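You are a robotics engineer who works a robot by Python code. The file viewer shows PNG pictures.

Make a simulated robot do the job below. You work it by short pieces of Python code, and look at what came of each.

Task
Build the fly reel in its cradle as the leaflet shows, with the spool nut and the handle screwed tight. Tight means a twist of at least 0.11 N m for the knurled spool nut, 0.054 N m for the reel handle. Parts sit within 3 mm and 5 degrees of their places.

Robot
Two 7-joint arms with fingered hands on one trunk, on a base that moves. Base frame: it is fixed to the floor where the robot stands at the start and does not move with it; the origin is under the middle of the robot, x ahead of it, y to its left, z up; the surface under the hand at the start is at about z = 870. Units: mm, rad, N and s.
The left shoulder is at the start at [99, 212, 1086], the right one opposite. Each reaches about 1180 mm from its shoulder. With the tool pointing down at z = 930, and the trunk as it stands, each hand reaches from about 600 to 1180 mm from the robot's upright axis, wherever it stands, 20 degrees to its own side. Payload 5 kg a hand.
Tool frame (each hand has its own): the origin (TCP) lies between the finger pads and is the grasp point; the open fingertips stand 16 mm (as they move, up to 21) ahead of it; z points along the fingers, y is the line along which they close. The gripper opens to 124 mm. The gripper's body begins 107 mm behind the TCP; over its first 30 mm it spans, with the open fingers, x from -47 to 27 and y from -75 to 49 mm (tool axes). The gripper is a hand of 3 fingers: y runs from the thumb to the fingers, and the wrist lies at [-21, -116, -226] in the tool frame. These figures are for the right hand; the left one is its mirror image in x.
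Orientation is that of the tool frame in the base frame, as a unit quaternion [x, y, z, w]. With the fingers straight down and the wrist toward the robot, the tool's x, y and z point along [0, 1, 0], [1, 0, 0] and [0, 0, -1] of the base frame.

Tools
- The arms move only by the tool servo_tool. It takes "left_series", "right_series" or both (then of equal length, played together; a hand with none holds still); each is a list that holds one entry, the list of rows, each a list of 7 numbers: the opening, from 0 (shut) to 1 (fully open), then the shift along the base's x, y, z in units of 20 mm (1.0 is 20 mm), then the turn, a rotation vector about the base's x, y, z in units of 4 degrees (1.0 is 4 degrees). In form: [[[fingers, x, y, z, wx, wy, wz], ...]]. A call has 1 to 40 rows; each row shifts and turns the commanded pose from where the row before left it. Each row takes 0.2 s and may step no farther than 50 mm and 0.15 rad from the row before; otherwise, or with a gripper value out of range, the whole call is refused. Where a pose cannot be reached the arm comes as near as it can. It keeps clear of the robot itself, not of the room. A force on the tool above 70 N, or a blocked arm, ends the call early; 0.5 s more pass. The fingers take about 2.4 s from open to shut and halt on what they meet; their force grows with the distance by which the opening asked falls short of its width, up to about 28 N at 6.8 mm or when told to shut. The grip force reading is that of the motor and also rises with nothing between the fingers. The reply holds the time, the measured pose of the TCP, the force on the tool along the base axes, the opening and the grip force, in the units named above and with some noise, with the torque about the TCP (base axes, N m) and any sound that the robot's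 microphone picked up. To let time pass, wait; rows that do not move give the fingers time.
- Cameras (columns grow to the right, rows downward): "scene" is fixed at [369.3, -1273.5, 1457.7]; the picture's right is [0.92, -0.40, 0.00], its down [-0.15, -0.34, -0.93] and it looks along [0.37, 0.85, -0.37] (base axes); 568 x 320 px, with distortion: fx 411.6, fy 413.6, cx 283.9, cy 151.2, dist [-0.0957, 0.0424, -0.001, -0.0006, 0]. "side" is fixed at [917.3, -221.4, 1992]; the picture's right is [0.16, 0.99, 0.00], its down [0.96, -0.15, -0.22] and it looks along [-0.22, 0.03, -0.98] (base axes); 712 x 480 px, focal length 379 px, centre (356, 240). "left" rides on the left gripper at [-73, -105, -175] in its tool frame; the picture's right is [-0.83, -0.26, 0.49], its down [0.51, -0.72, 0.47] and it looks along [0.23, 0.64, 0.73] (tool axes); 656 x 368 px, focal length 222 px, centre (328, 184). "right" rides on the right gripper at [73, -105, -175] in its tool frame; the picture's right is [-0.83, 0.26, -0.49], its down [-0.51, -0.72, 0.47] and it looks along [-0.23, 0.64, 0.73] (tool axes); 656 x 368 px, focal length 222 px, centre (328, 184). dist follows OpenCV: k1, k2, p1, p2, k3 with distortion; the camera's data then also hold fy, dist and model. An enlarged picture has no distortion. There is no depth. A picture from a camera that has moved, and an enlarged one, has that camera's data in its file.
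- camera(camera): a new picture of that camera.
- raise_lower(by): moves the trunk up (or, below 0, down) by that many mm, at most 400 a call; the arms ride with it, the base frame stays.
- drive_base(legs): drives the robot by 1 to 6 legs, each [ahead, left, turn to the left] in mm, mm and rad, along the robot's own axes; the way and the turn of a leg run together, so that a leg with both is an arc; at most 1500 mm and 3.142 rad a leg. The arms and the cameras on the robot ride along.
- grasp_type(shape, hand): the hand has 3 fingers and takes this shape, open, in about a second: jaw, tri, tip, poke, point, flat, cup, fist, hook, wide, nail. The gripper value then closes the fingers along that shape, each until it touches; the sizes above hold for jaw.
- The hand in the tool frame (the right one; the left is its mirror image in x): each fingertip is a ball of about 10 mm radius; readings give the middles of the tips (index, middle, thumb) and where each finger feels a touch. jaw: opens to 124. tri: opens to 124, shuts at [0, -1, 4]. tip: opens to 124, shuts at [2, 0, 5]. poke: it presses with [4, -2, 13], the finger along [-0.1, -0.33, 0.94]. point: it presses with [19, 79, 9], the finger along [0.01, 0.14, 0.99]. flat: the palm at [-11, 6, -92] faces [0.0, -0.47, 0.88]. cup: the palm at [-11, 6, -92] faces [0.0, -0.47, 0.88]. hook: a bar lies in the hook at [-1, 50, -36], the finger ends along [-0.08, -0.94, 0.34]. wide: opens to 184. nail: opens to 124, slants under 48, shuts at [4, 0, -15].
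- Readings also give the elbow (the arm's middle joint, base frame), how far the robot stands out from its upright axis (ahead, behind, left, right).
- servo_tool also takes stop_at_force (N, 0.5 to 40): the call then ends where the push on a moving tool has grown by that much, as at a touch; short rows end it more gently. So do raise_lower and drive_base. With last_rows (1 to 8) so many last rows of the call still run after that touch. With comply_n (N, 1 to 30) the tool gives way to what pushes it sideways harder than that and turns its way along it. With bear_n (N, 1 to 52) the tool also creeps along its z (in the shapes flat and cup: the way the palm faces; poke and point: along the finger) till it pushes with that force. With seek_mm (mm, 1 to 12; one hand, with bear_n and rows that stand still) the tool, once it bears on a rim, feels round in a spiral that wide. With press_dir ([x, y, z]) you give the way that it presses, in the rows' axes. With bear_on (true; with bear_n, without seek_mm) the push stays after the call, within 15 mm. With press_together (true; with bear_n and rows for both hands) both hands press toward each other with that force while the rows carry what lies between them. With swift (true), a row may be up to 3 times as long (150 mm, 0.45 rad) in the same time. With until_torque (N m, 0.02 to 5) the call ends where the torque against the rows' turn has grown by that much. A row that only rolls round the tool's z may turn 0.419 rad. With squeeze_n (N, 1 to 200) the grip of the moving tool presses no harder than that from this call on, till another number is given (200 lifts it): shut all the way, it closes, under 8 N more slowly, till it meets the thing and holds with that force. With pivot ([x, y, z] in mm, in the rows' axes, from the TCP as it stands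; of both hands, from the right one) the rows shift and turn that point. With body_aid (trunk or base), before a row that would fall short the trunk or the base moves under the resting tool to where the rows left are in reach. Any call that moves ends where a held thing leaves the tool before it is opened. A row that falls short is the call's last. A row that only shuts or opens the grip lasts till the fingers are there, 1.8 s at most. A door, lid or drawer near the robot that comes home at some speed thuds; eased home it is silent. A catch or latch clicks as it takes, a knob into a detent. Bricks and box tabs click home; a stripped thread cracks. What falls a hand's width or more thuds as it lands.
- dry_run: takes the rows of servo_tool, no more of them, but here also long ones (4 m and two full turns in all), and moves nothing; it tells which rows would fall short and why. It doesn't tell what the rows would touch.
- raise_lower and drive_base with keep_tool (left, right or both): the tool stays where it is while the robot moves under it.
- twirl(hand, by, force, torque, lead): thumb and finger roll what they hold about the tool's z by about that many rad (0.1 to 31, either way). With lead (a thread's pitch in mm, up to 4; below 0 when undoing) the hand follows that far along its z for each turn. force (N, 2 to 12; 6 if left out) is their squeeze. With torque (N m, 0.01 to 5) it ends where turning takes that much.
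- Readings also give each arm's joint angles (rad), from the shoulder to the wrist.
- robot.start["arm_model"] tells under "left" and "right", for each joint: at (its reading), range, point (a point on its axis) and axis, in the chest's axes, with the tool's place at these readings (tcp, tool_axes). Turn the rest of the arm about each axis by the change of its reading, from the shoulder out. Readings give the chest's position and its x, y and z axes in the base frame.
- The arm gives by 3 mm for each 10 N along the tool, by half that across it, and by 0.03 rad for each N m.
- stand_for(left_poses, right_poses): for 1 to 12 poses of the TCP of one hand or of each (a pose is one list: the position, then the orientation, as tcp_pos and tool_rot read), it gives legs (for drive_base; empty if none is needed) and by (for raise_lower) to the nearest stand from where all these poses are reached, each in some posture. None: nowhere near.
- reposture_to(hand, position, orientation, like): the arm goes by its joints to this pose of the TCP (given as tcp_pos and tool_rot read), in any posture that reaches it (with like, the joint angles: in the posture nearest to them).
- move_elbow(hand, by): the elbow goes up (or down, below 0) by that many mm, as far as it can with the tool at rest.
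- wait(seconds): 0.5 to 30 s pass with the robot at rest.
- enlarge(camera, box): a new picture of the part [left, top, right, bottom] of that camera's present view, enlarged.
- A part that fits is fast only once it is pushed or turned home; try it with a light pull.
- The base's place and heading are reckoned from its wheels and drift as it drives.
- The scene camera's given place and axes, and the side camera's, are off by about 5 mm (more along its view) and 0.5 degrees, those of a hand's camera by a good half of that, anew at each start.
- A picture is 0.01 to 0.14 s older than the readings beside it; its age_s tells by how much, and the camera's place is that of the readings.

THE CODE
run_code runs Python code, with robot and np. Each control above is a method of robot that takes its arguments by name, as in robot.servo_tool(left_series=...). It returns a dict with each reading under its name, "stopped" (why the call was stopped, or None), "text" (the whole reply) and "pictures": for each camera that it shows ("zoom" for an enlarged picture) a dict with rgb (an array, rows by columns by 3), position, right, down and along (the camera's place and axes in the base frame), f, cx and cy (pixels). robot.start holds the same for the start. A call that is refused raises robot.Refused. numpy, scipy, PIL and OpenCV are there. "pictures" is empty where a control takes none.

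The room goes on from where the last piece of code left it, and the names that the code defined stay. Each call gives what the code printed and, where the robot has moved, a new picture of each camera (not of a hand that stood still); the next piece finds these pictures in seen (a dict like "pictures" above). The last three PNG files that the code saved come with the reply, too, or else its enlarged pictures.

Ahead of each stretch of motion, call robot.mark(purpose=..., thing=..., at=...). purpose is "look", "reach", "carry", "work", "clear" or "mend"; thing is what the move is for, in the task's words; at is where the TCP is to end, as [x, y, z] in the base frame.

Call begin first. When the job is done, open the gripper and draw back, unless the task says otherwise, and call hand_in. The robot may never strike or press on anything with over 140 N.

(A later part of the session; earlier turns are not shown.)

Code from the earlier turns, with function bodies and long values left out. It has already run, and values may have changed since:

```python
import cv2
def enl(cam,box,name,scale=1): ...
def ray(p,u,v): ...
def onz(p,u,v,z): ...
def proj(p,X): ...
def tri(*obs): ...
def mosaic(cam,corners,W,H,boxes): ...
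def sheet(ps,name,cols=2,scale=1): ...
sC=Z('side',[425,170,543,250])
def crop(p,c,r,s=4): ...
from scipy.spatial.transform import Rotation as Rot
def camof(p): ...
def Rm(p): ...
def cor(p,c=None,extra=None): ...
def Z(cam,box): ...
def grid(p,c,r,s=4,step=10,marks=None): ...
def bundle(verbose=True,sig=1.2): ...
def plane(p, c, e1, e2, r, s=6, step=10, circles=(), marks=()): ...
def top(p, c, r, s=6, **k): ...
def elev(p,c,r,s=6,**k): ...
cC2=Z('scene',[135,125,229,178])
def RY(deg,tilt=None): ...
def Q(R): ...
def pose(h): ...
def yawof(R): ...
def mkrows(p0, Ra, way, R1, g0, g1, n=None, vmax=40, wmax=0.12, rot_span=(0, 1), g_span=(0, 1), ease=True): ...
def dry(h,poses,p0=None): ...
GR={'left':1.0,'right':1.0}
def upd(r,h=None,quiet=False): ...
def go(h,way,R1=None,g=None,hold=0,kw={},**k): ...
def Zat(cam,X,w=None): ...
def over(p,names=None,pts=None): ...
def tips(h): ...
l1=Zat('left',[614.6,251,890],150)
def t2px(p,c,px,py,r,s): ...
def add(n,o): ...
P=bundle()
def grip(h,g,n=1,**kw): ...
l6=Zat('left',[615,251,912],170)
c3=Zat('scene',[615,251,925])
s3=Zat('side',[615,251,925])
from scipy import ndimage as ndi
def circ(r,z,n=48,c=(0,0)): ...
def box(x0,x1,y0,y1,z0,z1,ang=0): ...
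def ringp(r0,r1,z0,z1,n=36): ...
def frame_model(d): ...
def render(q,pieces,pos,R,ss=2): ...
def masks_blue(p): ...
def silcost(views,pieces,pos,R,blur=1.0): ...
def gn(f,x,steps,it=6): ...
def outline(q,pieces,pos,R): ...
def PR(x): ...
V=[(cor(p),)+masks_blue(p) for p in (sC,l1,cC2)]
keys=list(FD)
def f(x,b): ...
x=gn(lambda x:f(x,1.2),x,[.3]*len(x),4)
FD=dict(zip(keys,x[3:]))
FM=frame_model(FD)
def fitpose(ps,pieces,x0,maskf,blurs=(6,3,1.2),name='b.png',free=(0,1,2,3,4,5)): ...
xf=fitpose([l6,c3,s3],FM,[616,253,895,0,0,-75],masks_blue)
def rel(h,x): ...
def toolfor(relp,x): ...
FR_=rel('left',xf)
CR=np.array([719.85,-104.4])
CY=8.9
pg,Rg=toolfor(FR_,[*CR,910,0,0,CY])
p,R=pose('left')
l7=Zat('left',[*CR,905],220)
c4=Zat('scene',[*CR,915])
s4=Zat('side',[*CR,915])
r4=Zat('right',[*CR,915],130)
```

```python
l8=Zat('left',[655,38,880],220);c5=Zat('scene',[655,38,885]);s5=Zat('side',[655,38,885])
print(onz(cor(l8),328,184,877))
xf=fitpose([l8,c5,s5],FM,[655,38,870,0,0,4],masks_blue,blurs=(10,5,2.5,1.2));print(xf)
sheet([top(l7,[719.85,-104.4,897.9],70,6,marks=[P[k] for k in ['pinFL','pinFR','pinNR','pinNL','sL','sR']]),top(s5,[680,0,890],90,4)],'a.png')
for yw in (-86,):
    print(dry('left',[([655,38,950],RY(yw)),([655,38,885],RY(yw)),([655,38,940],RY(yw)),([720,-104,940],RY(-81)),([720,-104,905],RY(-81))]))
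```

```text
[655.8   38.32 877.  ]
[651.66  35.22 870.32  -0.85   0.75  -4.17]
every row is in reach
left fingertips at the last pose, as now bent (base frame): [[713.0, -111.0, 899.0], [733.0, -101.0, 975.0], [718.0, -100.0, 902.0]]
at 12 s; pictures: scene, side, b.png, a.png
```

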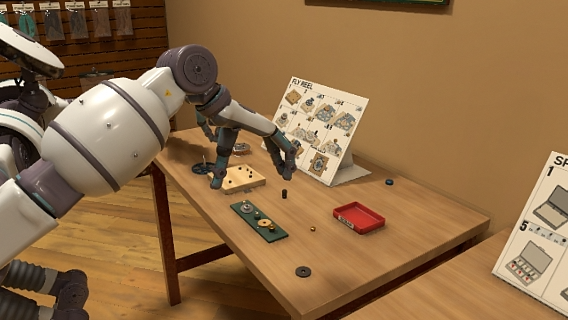

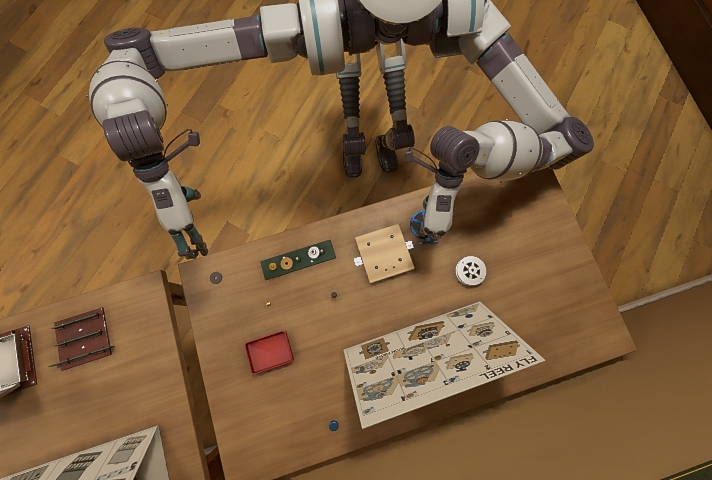

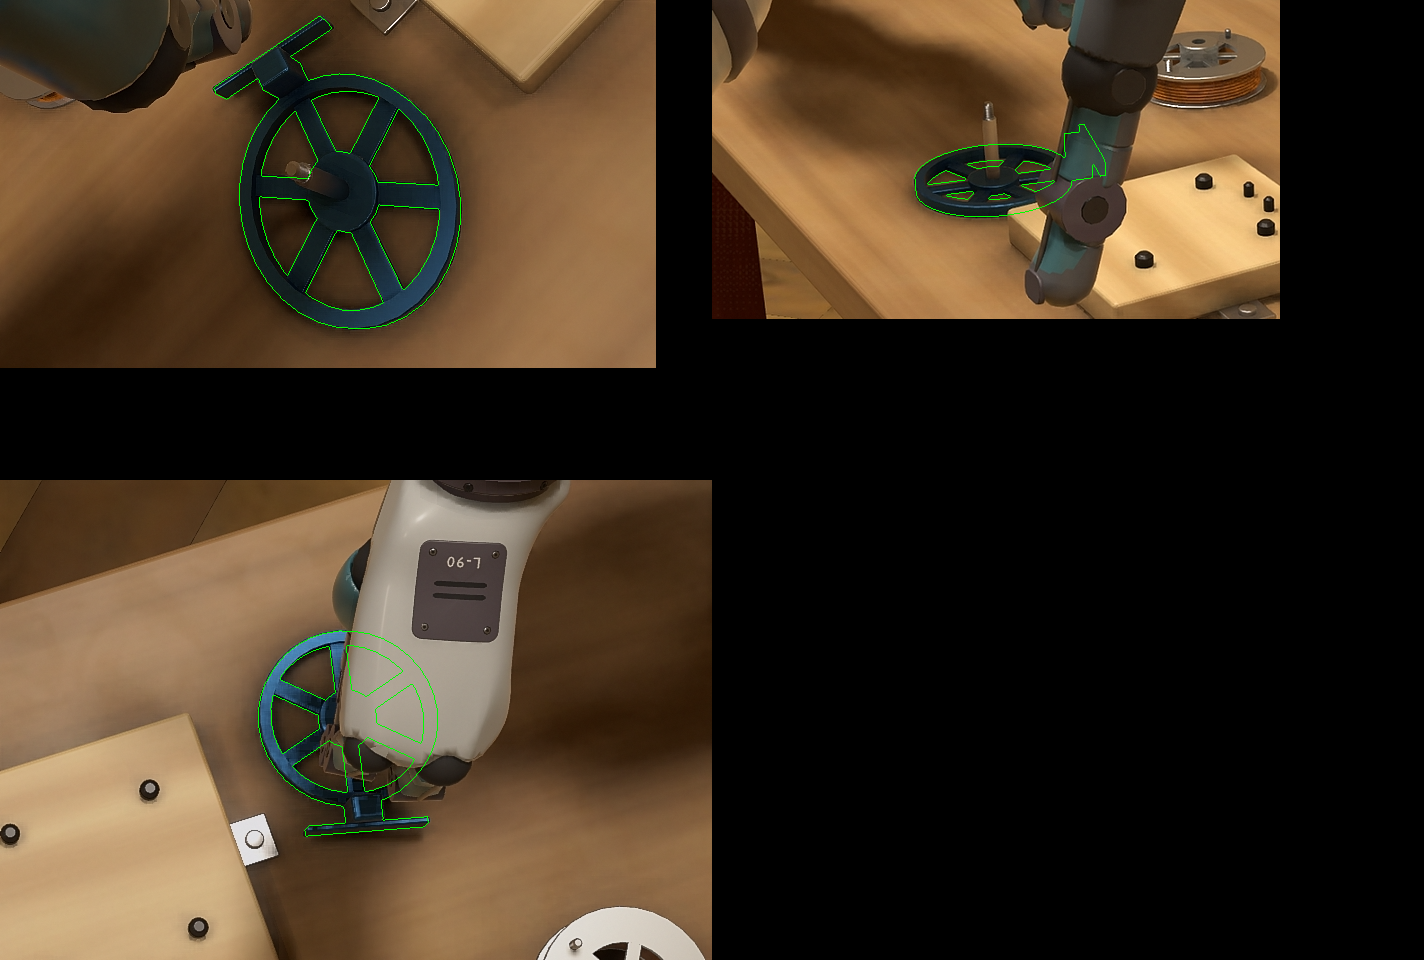

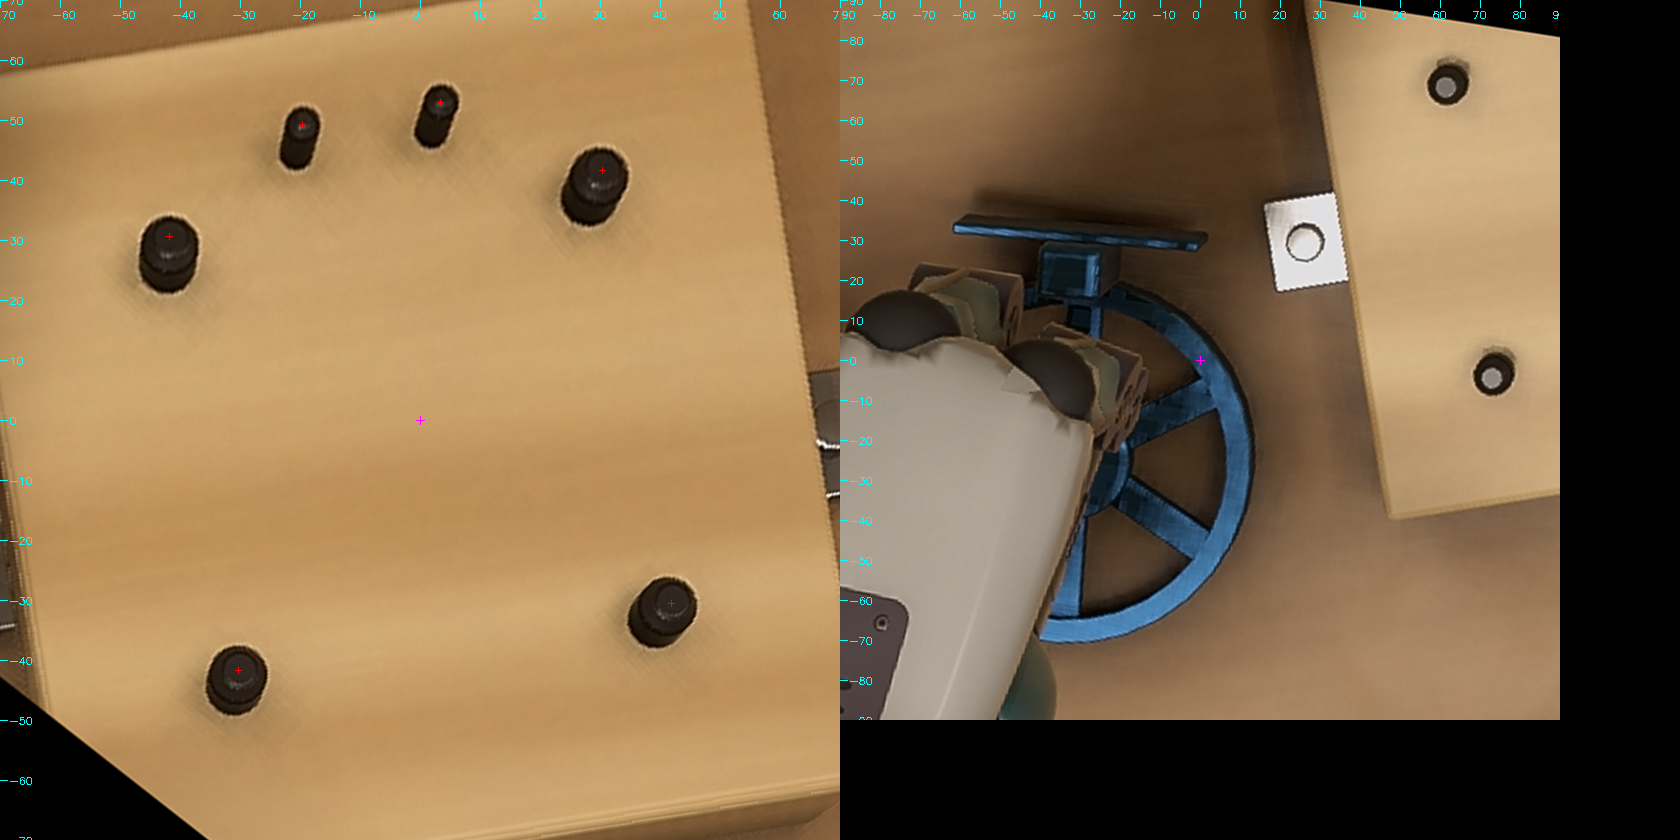

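```python
robot.mark(purpose='mend',thing='reel frame',at=[648.7,35.6,885])
upd(robot.grasp_type(shape='jaw',hand='left'),'left');GR['left']=1.0
Rg=RY(-90,[-1,0,0])
r=go('left',[[655,33,975],[648.7,35.6,960],[648.7,35.6,925]],Rg,g=0.83,vmax=30,wmax=0.14)
l9=Zat('left',[652,35,880],300);c6=Zat('scene',[655,35,900]);s6=Zat('side',[652,20,890])
t=tips('left');print(t)
sheet([over(l9,pts=dict(zip('imt',t))),over(c6,pts=dict(zip('imt',t))),over(s6,pts=dict(zip('imt',t)))],'a.png')
```

```text
left t 13.2 pos [687.7  18.  988.6] yaw -11.0 z-axis [0.054, -0.002, -0.999] F [-0.3, -0.3, -0.5] M [-0.02, -0.02, 0.0] gap 110.7 gf 0.0
   tips [[-8.1, 68.3, 5.0], [16.3, 59.5, 4.9], [0.0, -67.0, 3.3]] q [1.937, 0.574, -0.979, 2.14, 0.922, -1.798, 1.059]
   stopped: None | []
left t 16.4 pos [649.4  34.2 923.6] yaw -90.0 z-axis [0.006, -0.022, -1.0] F [0.4, -0.6, -0.7] M [0.0, 0.01, 0.01] gap 103.4 gf 0.1
   tips [[-7.9, 62.5, 4.6], [16.4, 61.4, 5.5], [0.0, -61.7, 3.5]] q [1.761, 0.672, -0.866, 1.95, 1.658, -1.461, -0.408]
   stopped: None | ["left joints allow a turn about the tool's z of: [2.793, -3.142]"]
[array([641.52, -28.39, 920.33]), array([665.83, -27.31, 919.55]), array([649.43,  95.81, 918.74])]
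i 275.1 45.2
m 239.1 70.1
t 336.2 301.7
i 287.9 170.0
m 330.0 163.6
t 250.7 96.2
i 265.1 218.8
m 276.2 266.4
t 516.2 197.2
at 16 s; pictures: scene, left, side, a.png
```

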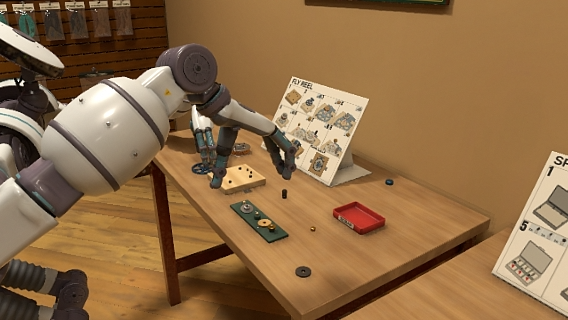

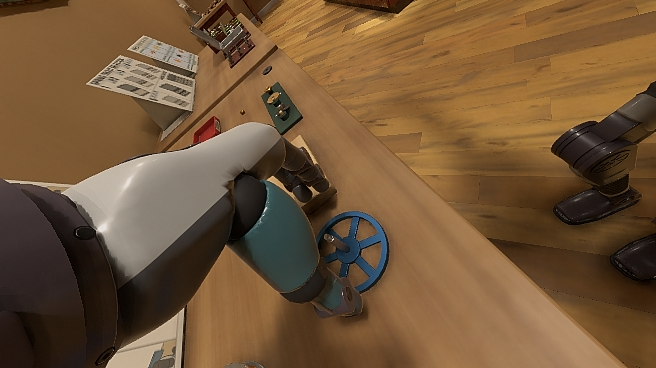

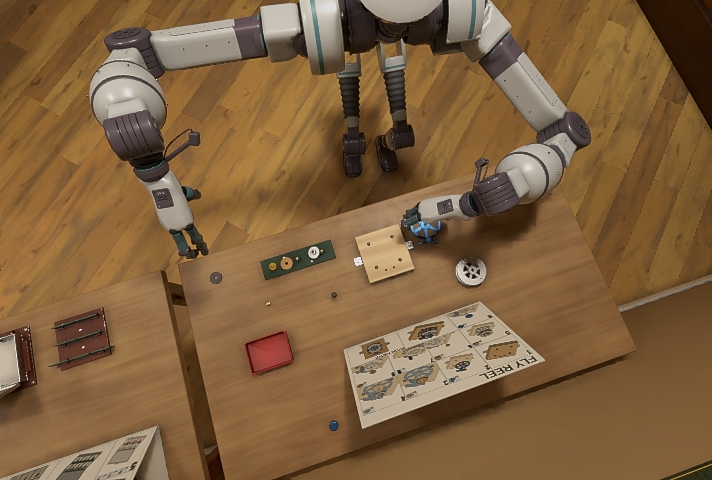

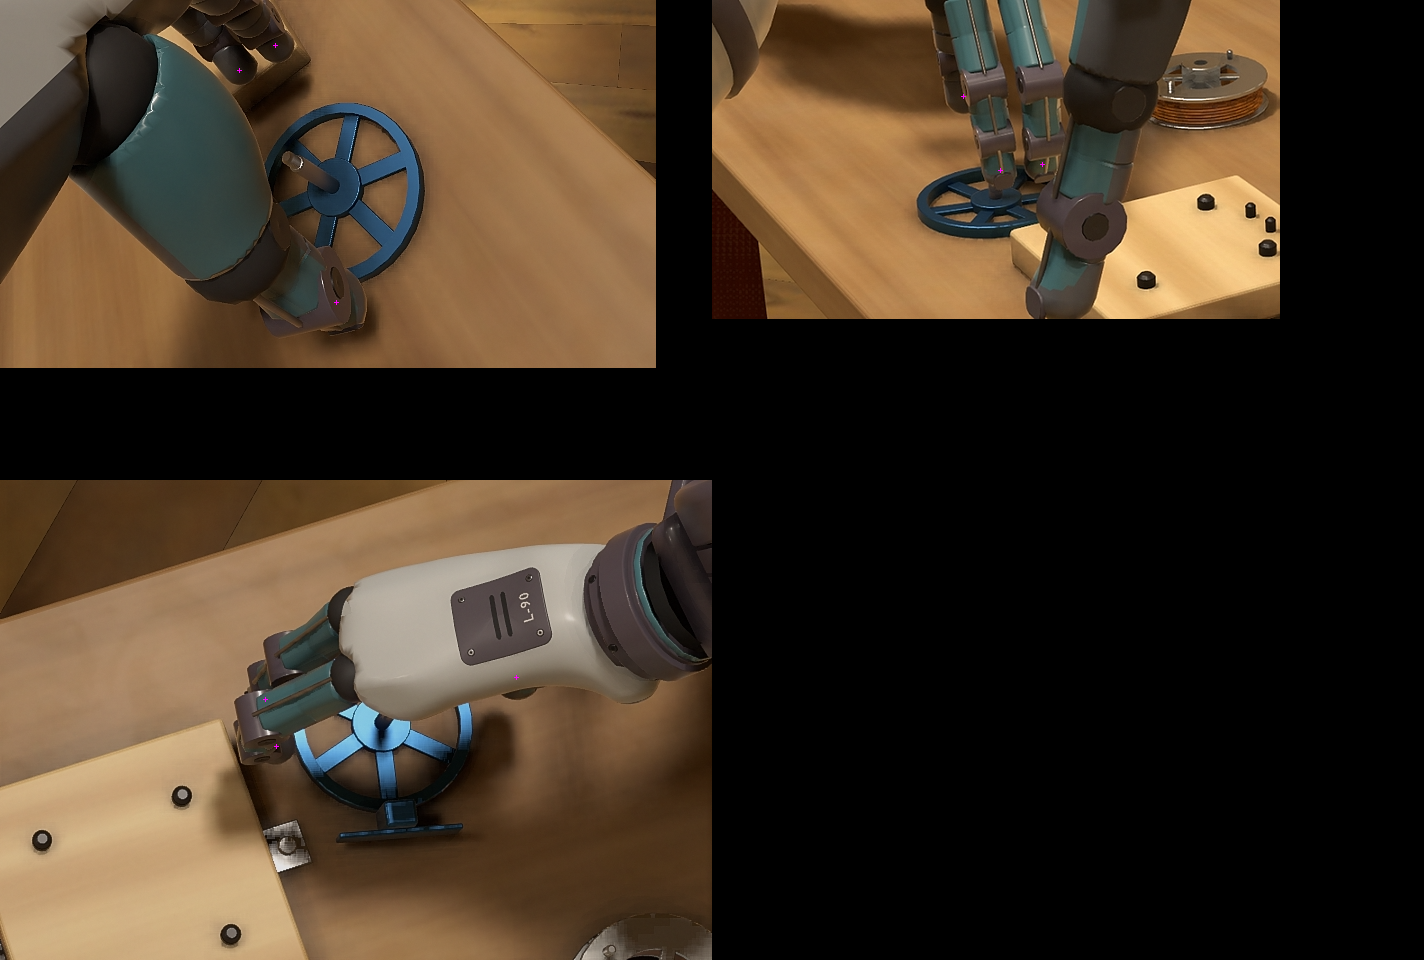

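```python
xf=fitpose([l9,c6,s6],FM,[651.7,35.2,870,0,0,-4.2],masks_blue,blurs=(2.5,1.2),name=None,free=(0,1,5));print(xf)
CMD={}
def mv(h,steps,g=None,**kw):
    g=GR[h] if g is None else g;GR[h]=g
    rows=[[g]+[float(v)/20 for v in s[:3]]+([float(v)/4 for v in s[3:6]] if len(s)>3 else [0,0,0]) for s in steps]
    return upd(robot.servo_tool(**{h+'_series':[rows]},**kw),h)
p,R=pose('left');tgt=np.array([xf[0]-3.2,xf[1]+0.6])
d=tgt-p[:2]
r=mv('left',[[d[0]/3,d[1]/3,-5]]*3+[[0,0,-5]]*3+[[0,0,-3]]+[[0,0,-1.2]]*7,stop_at_force=2.5)
print(tips('left'))
```

```text
[651.68  35.23 870.     0.     0.    -4.1 ]
left t 19.5 pos [647.2  37.1 887.9] yaw -89.9 z-axis [0.006, -0.024, -1.0] F [-0.7, -0.3, 0.6] M [-0.06, 0.04, 0.0] gap 103.5 gf 0.1
   tips [[-7.9, 62.5, 4.6], [16.4, 61.4, 5.5], [0.0, -61.7, 3.5]] q [1.703, 0.686, -0.878, 1.962, 1.62, -1.428, -0.438]
   stopped: stopped in row 13 (left hand): the force on the tool changed by as much as was asked; the commanded pose now lies on the row's line, as far along as the tool got | ['left_touch: [-, [15.6, 77.8, -2.8], -]', "left joints allow a turn about the tool's z of: [2.793, -3.142]", "stopped in row 13 (left hand): the force on the tool changed by as much as was asked; the commanded pose now lies on the row's line, as far along as the tool got"]
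[array([639.45, -25.51, 884.75]), array([663.75, -24.38, 883.97]), array([647.1 ,  98.7 , 882.92])]
at 20 s; pictures: scene, left, side
```

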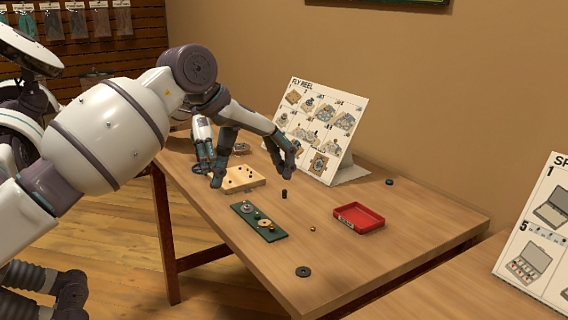

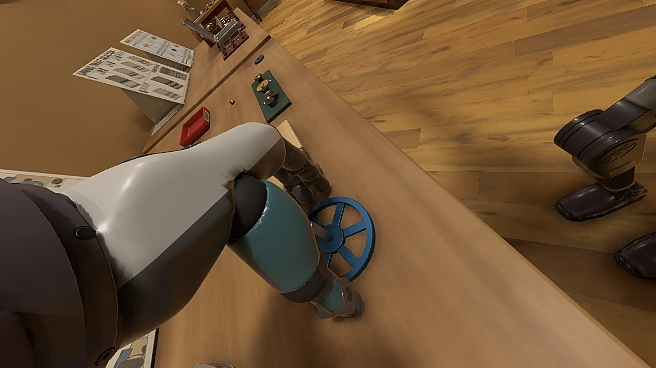

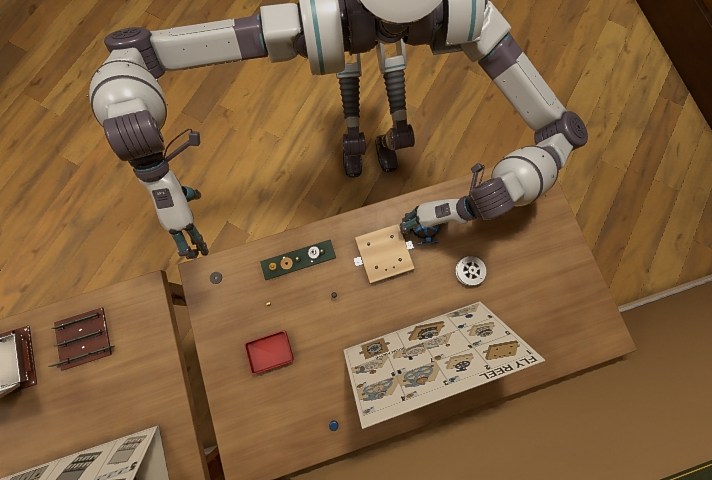

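```python
rows=[[0.79,0.03,0,0,0,0,0],[0.76,0.03,0,0,0,0,0],[0.76,0,0,0,0,0,0]]+[[0.76,0,0,-0.05,0,0,0]]*7
GR['left']=0.76
r=upd(robot.servo_tool(left_series=[rows],stop_at_force=2.5),'left');print(tips('left'))
```

```text
left t 21.6 pos [648.7  36.  886.6] yaw -89.9 z-axis [0.004, -0.022, -1.0] F [0.5, 0.1, 0.7] M [-0.03, -0.04, 0.02] gap 95.2 gf 0.0
   tips [[-7.8, 57.5, 4.7], [16.5, 56.9, 4.2], [0.0, -58.2, 4.6]] q [1.702, 0.684, -0.878, 1.958, 1.616, -1.428, -0.44]
   stopped: stopped in row 7 (left hand): the force on the tool changed by as much as was asked; the commanded pose now lies on the row's line, as far along as the tool got | ['left_touch: [-, [16.6, 76.7, -4.0], -]', "left joints allow a turn about the tool's z of: [2.793, -3.142]", "stopped in row 7 (left hand): the force on the tool changed by as much as was asked; the commanded pose now lies on the row's line, as far along as the tool got"]
[array([641.03, -21.61, 883.14]), array([665.33, -20.94, 883.72]), array([648.6 ,  94.08, 880.72])]
at 22 s; pictures: scene, left, side
```

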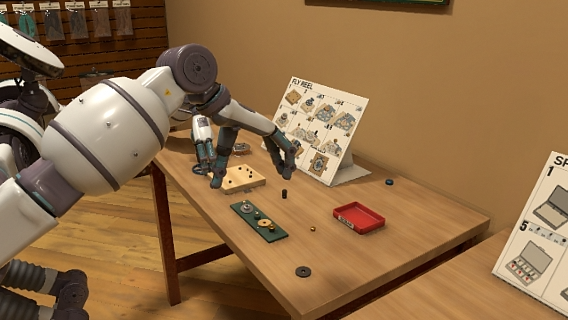

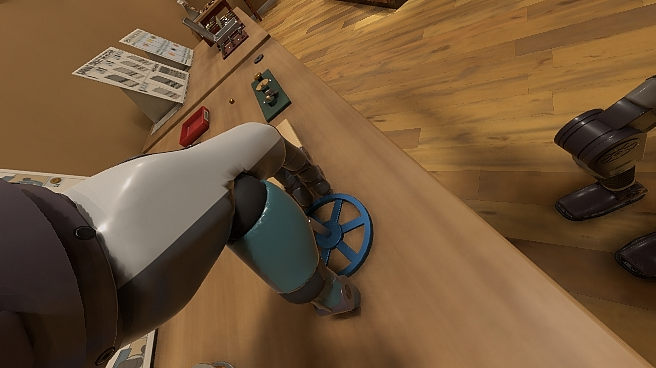

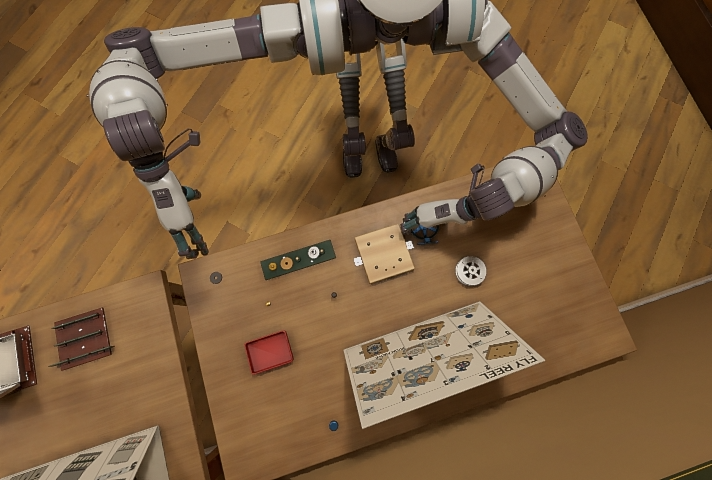

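```python
r=mv('left',[[0,3,0.8,0.5,0,0],[0,3,0,0.6,0,0],[0,0.5,-0.8]]+[[0,0,-1.0]]*7,stop_at_force=2.5);print(tips('left'))
```

```text
left t 23.4 pos [649.   43.3 886.9] yaw -89.8 z-axis [0.004, -0.006, -1.0] F [0.1, -0.3, 1.4] M [-0.12, -0.01, 0.02] gap 95.2 gf 0.1
   tips [[-7.8, 57.5, 4.7], [16.5, 56.9, 4.2], [0.0, -58.2, 4.6]] q [1.707, 0.691, -0.88, 1.958, 1.618, -1.44, -0.442]
   stopped: stopped in row 7 (left hand): the force on the tool changed by as much as was asked; the commanded pose now lies on the row's line, as far along as the tool got | ['left_touch: [-, [10.4, 57.4, 15.9], -]', "left joints allow a turn about the tool's z of: [2.793, -3.142]", "stopped in row 7 (left hand): the force on the tool changed by as much as was asked; the commanded pose now lies on the row's line, as far along as the tool got"]
[array([641.45, -14.26, 882.51]), array([665.74, -13.56, 883.11]), array([648.79, 101.47, 881.95])]
at 23 s; pictures: scene, left, side
```

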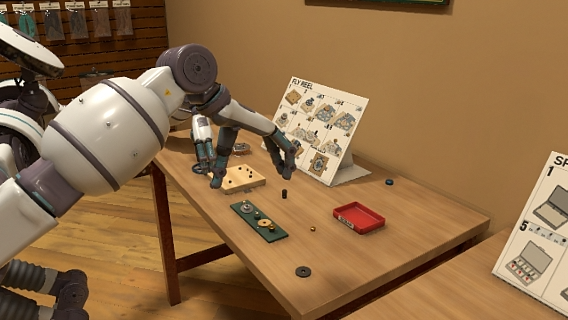

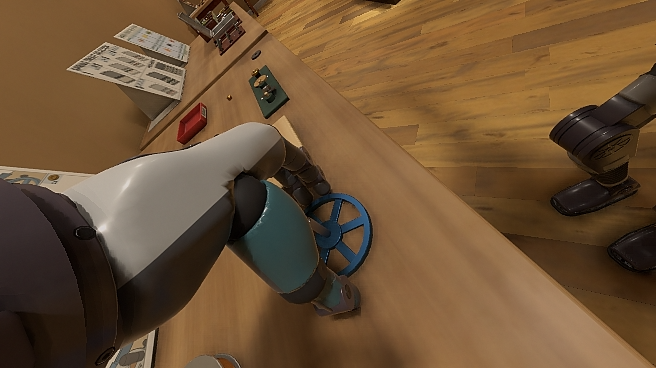

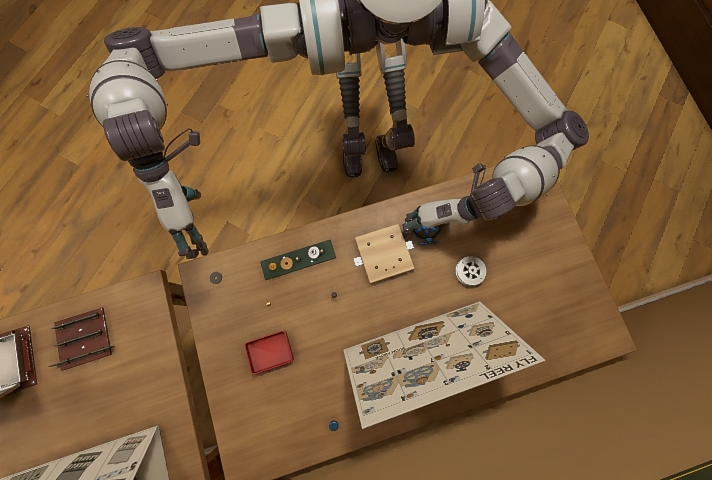

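```python
robot.mark(purpose='mend',thing='reel frame',at=[649,43,887])
r=grip('left',0.6,3,squeeze_n=10);print(tips('left'))
l10=Zat('left',[652,42,880],240);c7=Zat('scene',[655,35,890]);s7=Zat('side',[652,30,890])
xf=fitpose([l10,c7,s7],FM,[651.7,42,870,0,0,-4.2],masks_blue,blurs=(6,2.5,1.2));print(xf)
```

```text
left t 24.7 pos [648.9  43.2 886.8] yaw -89.8 z-axis [0.004, -0.004, -1.0] F [-0.6, 0.0, 2.3] M [-0.01, -0.02, -0.01] gap 81.4 gf 5.2
   tips [[-9.8, 50.1, 5.4], [16.4, 51.4, 5.3], [-0.1, -52.1, 2.9]] q [1.707, 0.691, -0.881, 1.958, 1.616, -1.442, -0.44]
   stopped: None | ['left_mean force: [-0.07, -0.46, 2.01]', 'left_touch: [[-6.2, 44.2, 9.4], [15.0, 43.2, 8.8], [1.2, -45.0, 8.2]]', 'right_mean force: [0.05, 0.08, -0.02]', "left joints allow a turn about the tool's z of: [2.793, -3.142]"]
[array([639.32,  -6.96, 881.56]), array([665.53,  -8.15, 881.77]), array([648.6 ,  95.29, 883.69])]
[654.37  41.26 869.86  -0.47  -0.14  -6.28]
at 25 s; pictures: scene, left, side, b.png
```

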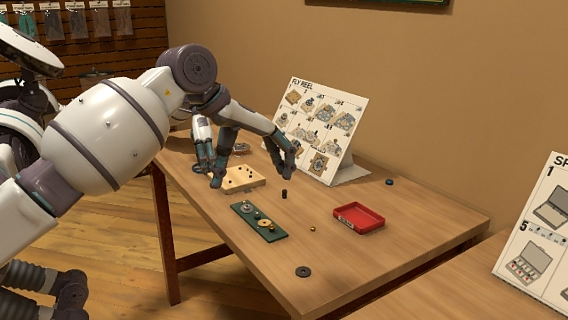

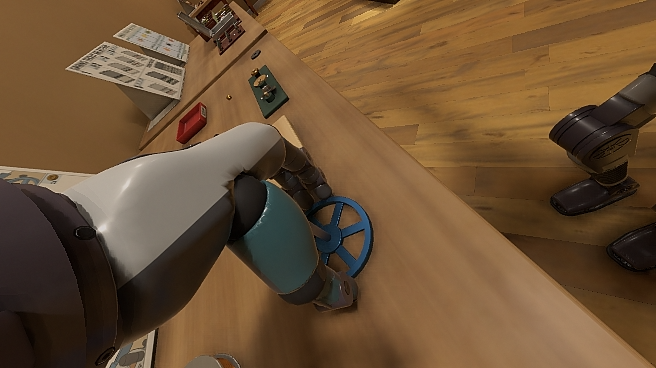

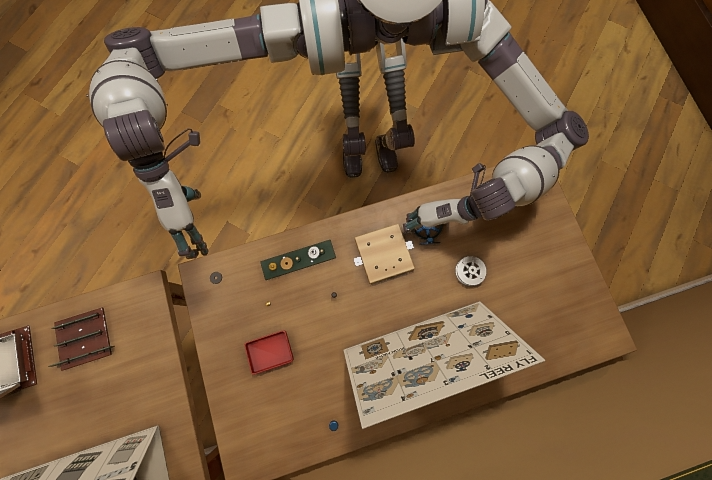

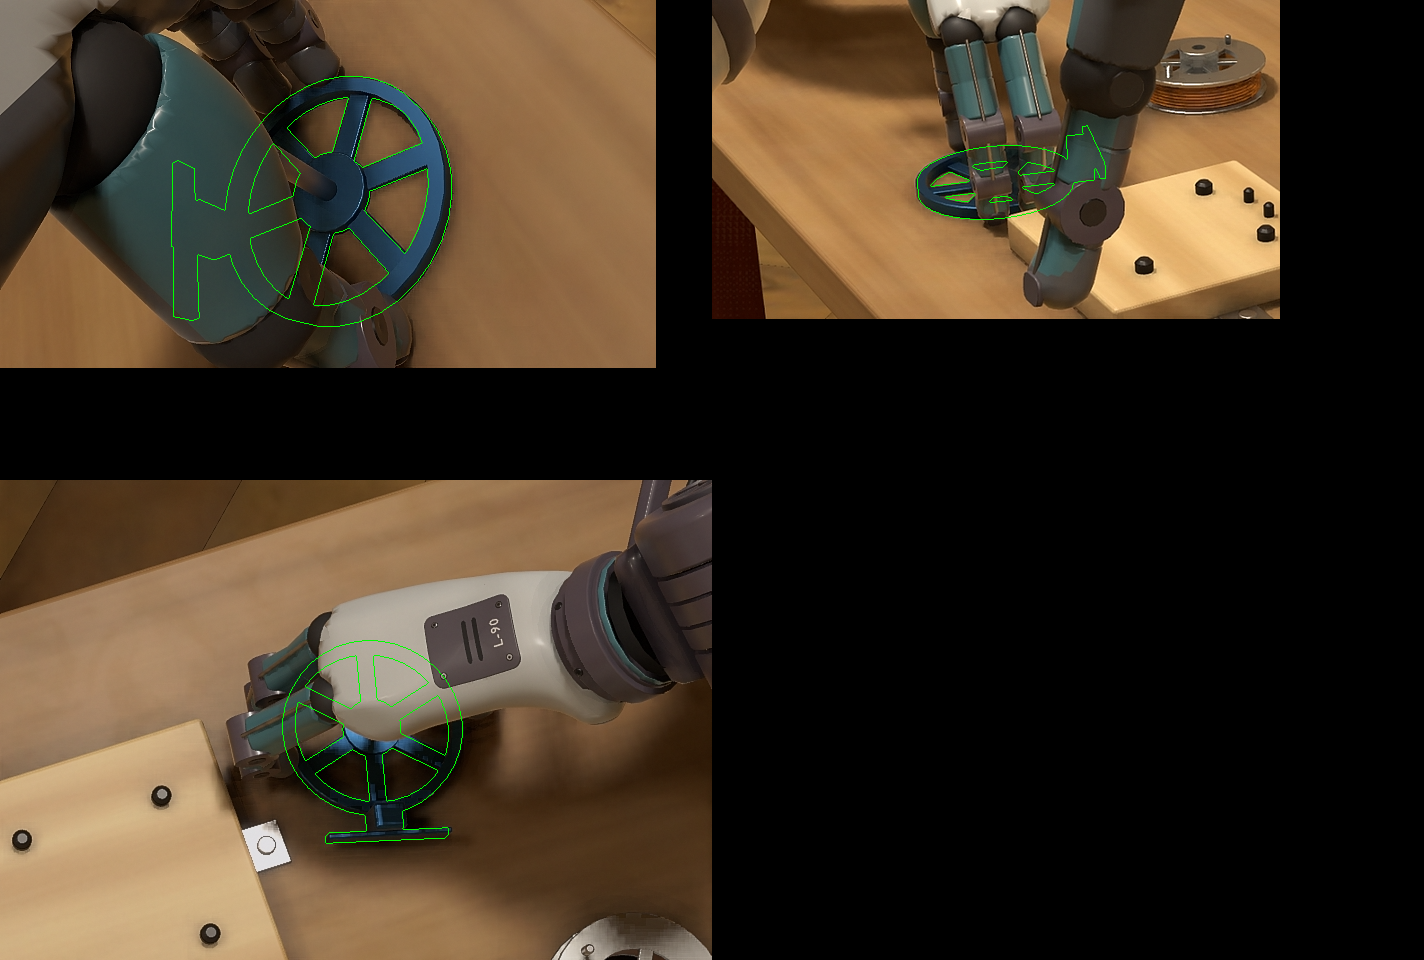

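```python
r=mv('left',[[0,0,2],[0,0,3],[0,0,3.5],[0,0,0],[0,0,0],[0,0,0],[0,0,0]]);print(tips('left'))
l10=Zat('left',[652,42,888],240);c7=Zat('scene',[655,35,890]);s7=Zat('side',[652,30,890])
xf=fitpose([l10,c7,s7],FM,[654.4,41.3,877,0,0,-6.3],masks_blue,blurs=(6,2.5,1.2));print(xf,rel('left',xf)[0])
```

```text
left t 26.1 pos [650.1  41.5 892.7] yaw -89.9 z-axis [0.002, -0.002, -1.0] F [0.6, -0.8, 0.1] M [0.0, -0.01, -0.03] gap 72.7 gf 0.0
   tips [[-9.3, 46.9, 4.5], [15.8, 46.9, 4.7], [0.0, -48.3, 2.7]] q [1.717, 0.688, -0.876, 1.957, 1.623, -1.45, -0.435]
   stopped: stopped in row 5 (left hand): the held thing left the tool; the commanded pose is now the measured one | ['left_mean force: [0.45, 0.33, -0.23]', 'right_mean force: [0.31, 0.21, 0.36]', "left joints allow a turn about the tool's z of: [2.793, -3.142]", 'stopped in row 5 (left hand): the held thing left the tool; the commanded pose is now the measured one']
[array([640.9 ,  -5.43, 888.28]), array([666.  ,  -5.38, 888.13]), array([650.01,  89.79, 889.9 ])]
[655.27  41.95 870.21  -0.14  -0.54  -5.99] [ 5.13 -0.48 22.5 ]
at 26 s; pictures: scene, left, side, b.png
```

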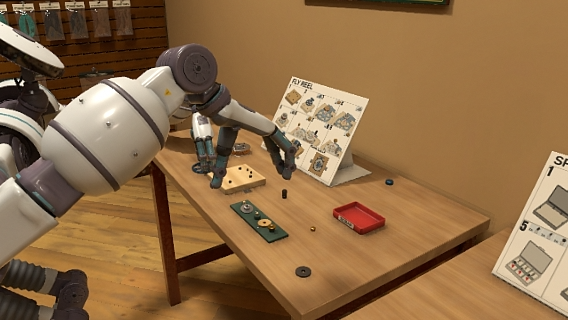

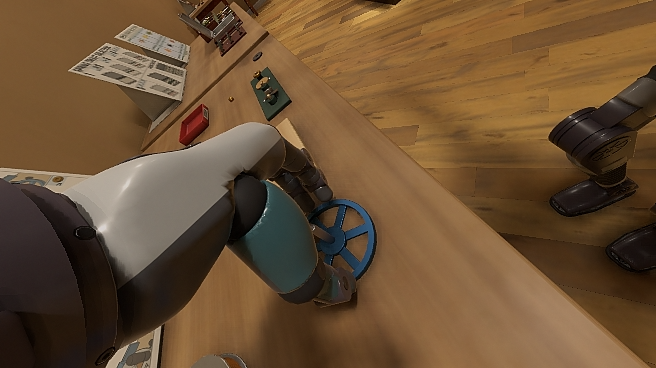

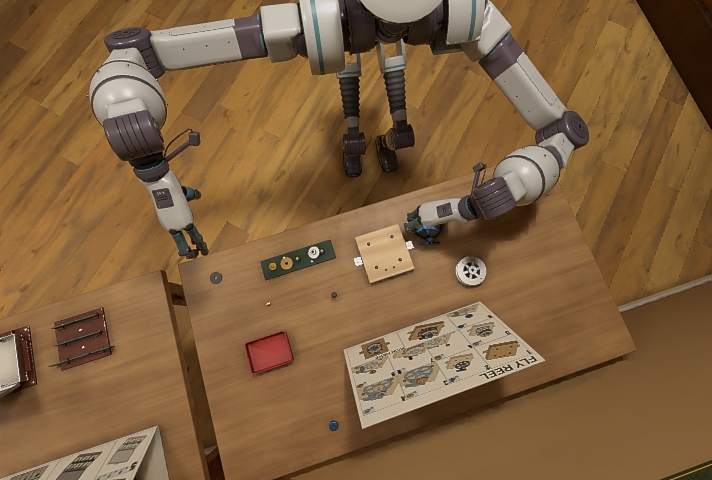

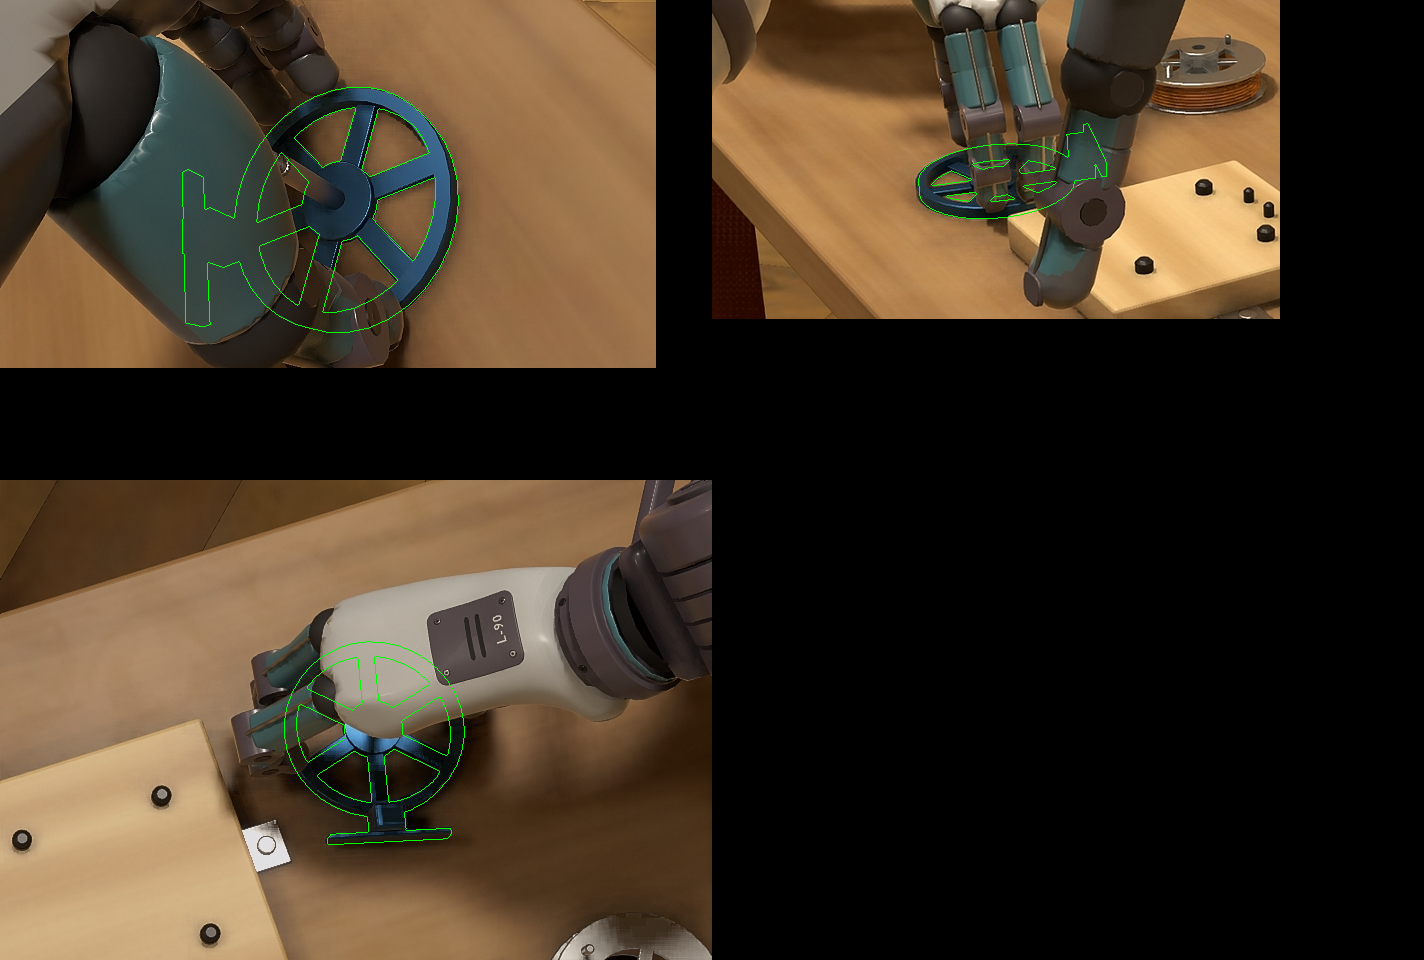

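```python
robot.mark(purpose='mend',thing='reel frame',at=[655.3,41,907])
p,R=pose('left')
r=go('left',[[655.3,41.0,907]],RY(-90),vmax=8)
r=upd(robot.grasp_type(shape='tri',hand='left'),'left');GR['left']=1.0
r=grip('left',0.2,1)
l11=Zat('left',[655,42,900],170);c8=Zat('scene',[655,42,900])
t=tips('left');print(t)
sheet([over(l11,pts=dict(zip('imt',t))),over(c8,pts=dict(zip('imt',t)))],'a.png')
```

```text
left t 27.0 pos [654.7  40.3 907.5] yaw -89.9 z-axis [0.002, -0.002, -1.0] F [-0.2, 0.0, -0.1] M [0.03, 0.0, -0.03] gap 72.7 gf 0.1
   tips [[-9.3, 46.9, 4.5], [15.8, 46.9, 4.7], [0.0, -48.3, 2.7]] q [1.738, 0.677, -0.869, 1.941, 1.635, -1.468, -0.431]
   stopped: None | ["left joints allow a turn about the tool's z of: [2.793, -3.142]"]
left t 27.9 pos [654.8  40.  907.9] yaw -89.9 z-axis [0.002, -0.002, -1.0] F [0.4, -0.6, -0.2] M [-0.02, -0.01, -0.02] gap 118.0 gf 0.0
   tips [[-11.9, 69.5, 3.6], [13.2, 70.9, 4.9], [0.2, -70.5, 1.8]] q [1.74, 0.675, -0.869, 1.941, 1.635, -1.468, -0.429]
   stopped: None | []
left t 30.6 pos [654.8  40.1 907.9] yaw -89.9 z-axis [0.002, -0.002, -1.0] F [-0.5, 0.6, -0.1] M [0.0, -0.02, 0.02] gap 24.6 gf 0.0
   tips [[-11.7, 21.3, 5.1], [11.5, 19.9, 4.7], [0.4, -21.8, 2.4]] q [1.74, 0.675, -0.869, 1.941, 1.635, -1.468, -0.429]
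   stopped: None | ['left_mean force: [-0.15, -0.25, -0.01]', 'right_mean force: [0.08, 0.03, -0.03]', "left joints allow a turn about the tool's z of: [2.793, -3.142]"]
[array([643.15,  18.77, 902.82]), array([666.35,  20.21, 903.26]), array([655.16,  61.9 , 905.46])]
i 337.8 84.5
m 266.7 128.6
t 338.6 252.4
i 275.9 170.8
m 314.7 162.8
t 278.2 137.3
at 31 s; pictures: scene, left, side, a.png
```

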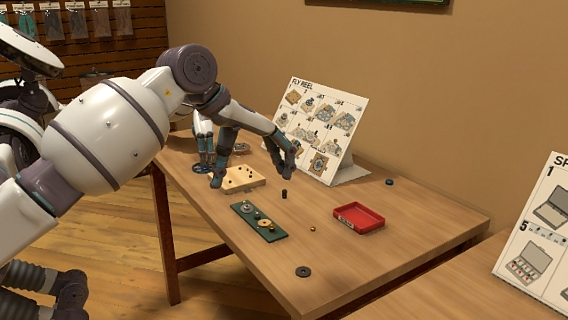

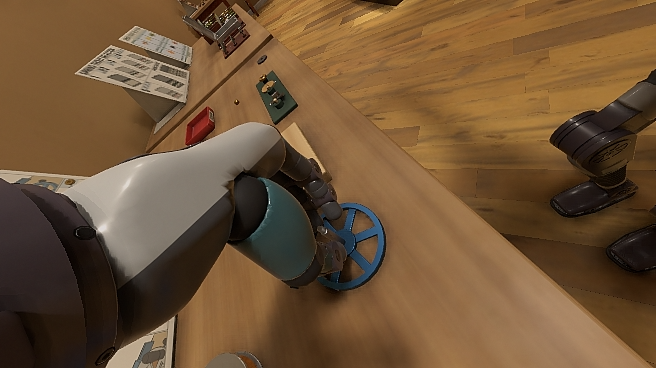

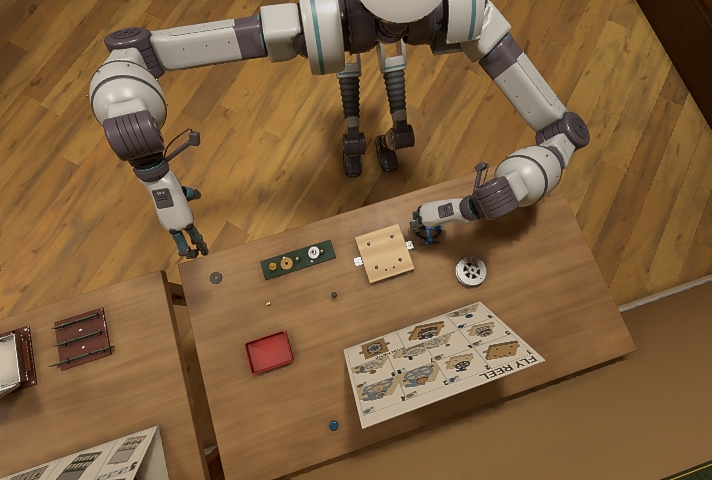

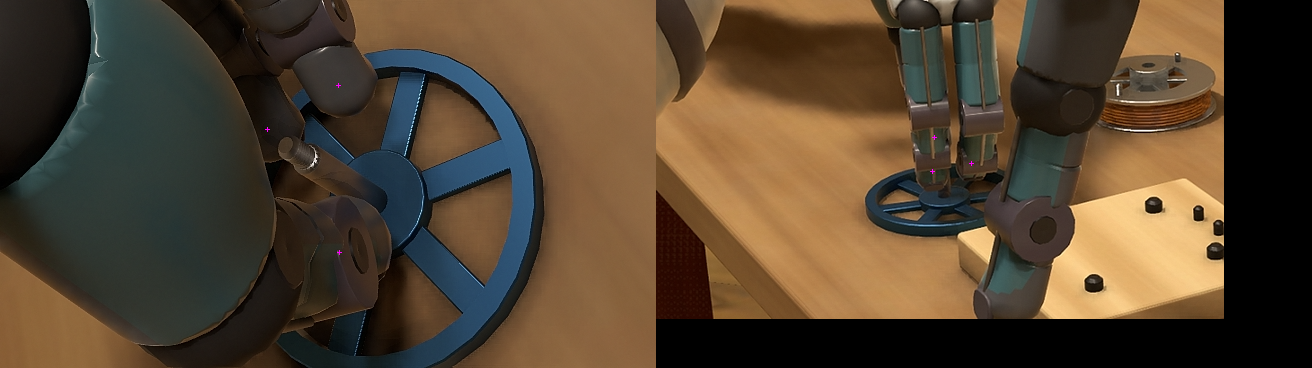

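```python
r=grip('left',0.0,3,squeeze_n=9)
l11=Zat('left',[655,42,893],200);c8=Zat('scene',[655,42,900]);s8=Zat('side',[655,42,890])
xf=fitpose([l11,c8,s8],FM,[655.3,42,870,0,0,-6],masks_blue,blurs=(6,2.5,1.2));print(xf,rel('left',xf)[0])
```

```text
left t 32.9 pos [654.8  40.1 907.7] yaw -89.9 z-axis [0.002, -0.002, -1.0] F [0.2, -1.1, -0.1] M [-0.03, -0.06, 0.01] gap 0.0 gf 6.2
   tips [[-11.6, 0.9, 4.3], [11.8, 3.9, 3.9], [-1.3, -8.5, 1.9]] q [1.74, 0.675, -0.869, 1.941, 1.635, -1.468, -0.429]
   stopped: None | ['left_mean force: [-0.27, 0.18, 0.12]', 'left_touch: [[-4.0, 5.2, -1.6], [3.5, 4.1, 2.2], [1.1, 1.2, 2.2]]', 'right_mean force: [0.1, -0.13, -0.17]', "left joints allow a turn about the tool's z of: [2.793, -3.142]"]
[653.89  33.5  870.46   0.42   0.87  -0.38] [-1.    6.52 37.25]
at 33 s; pictures: scene, left, side, b.png
```

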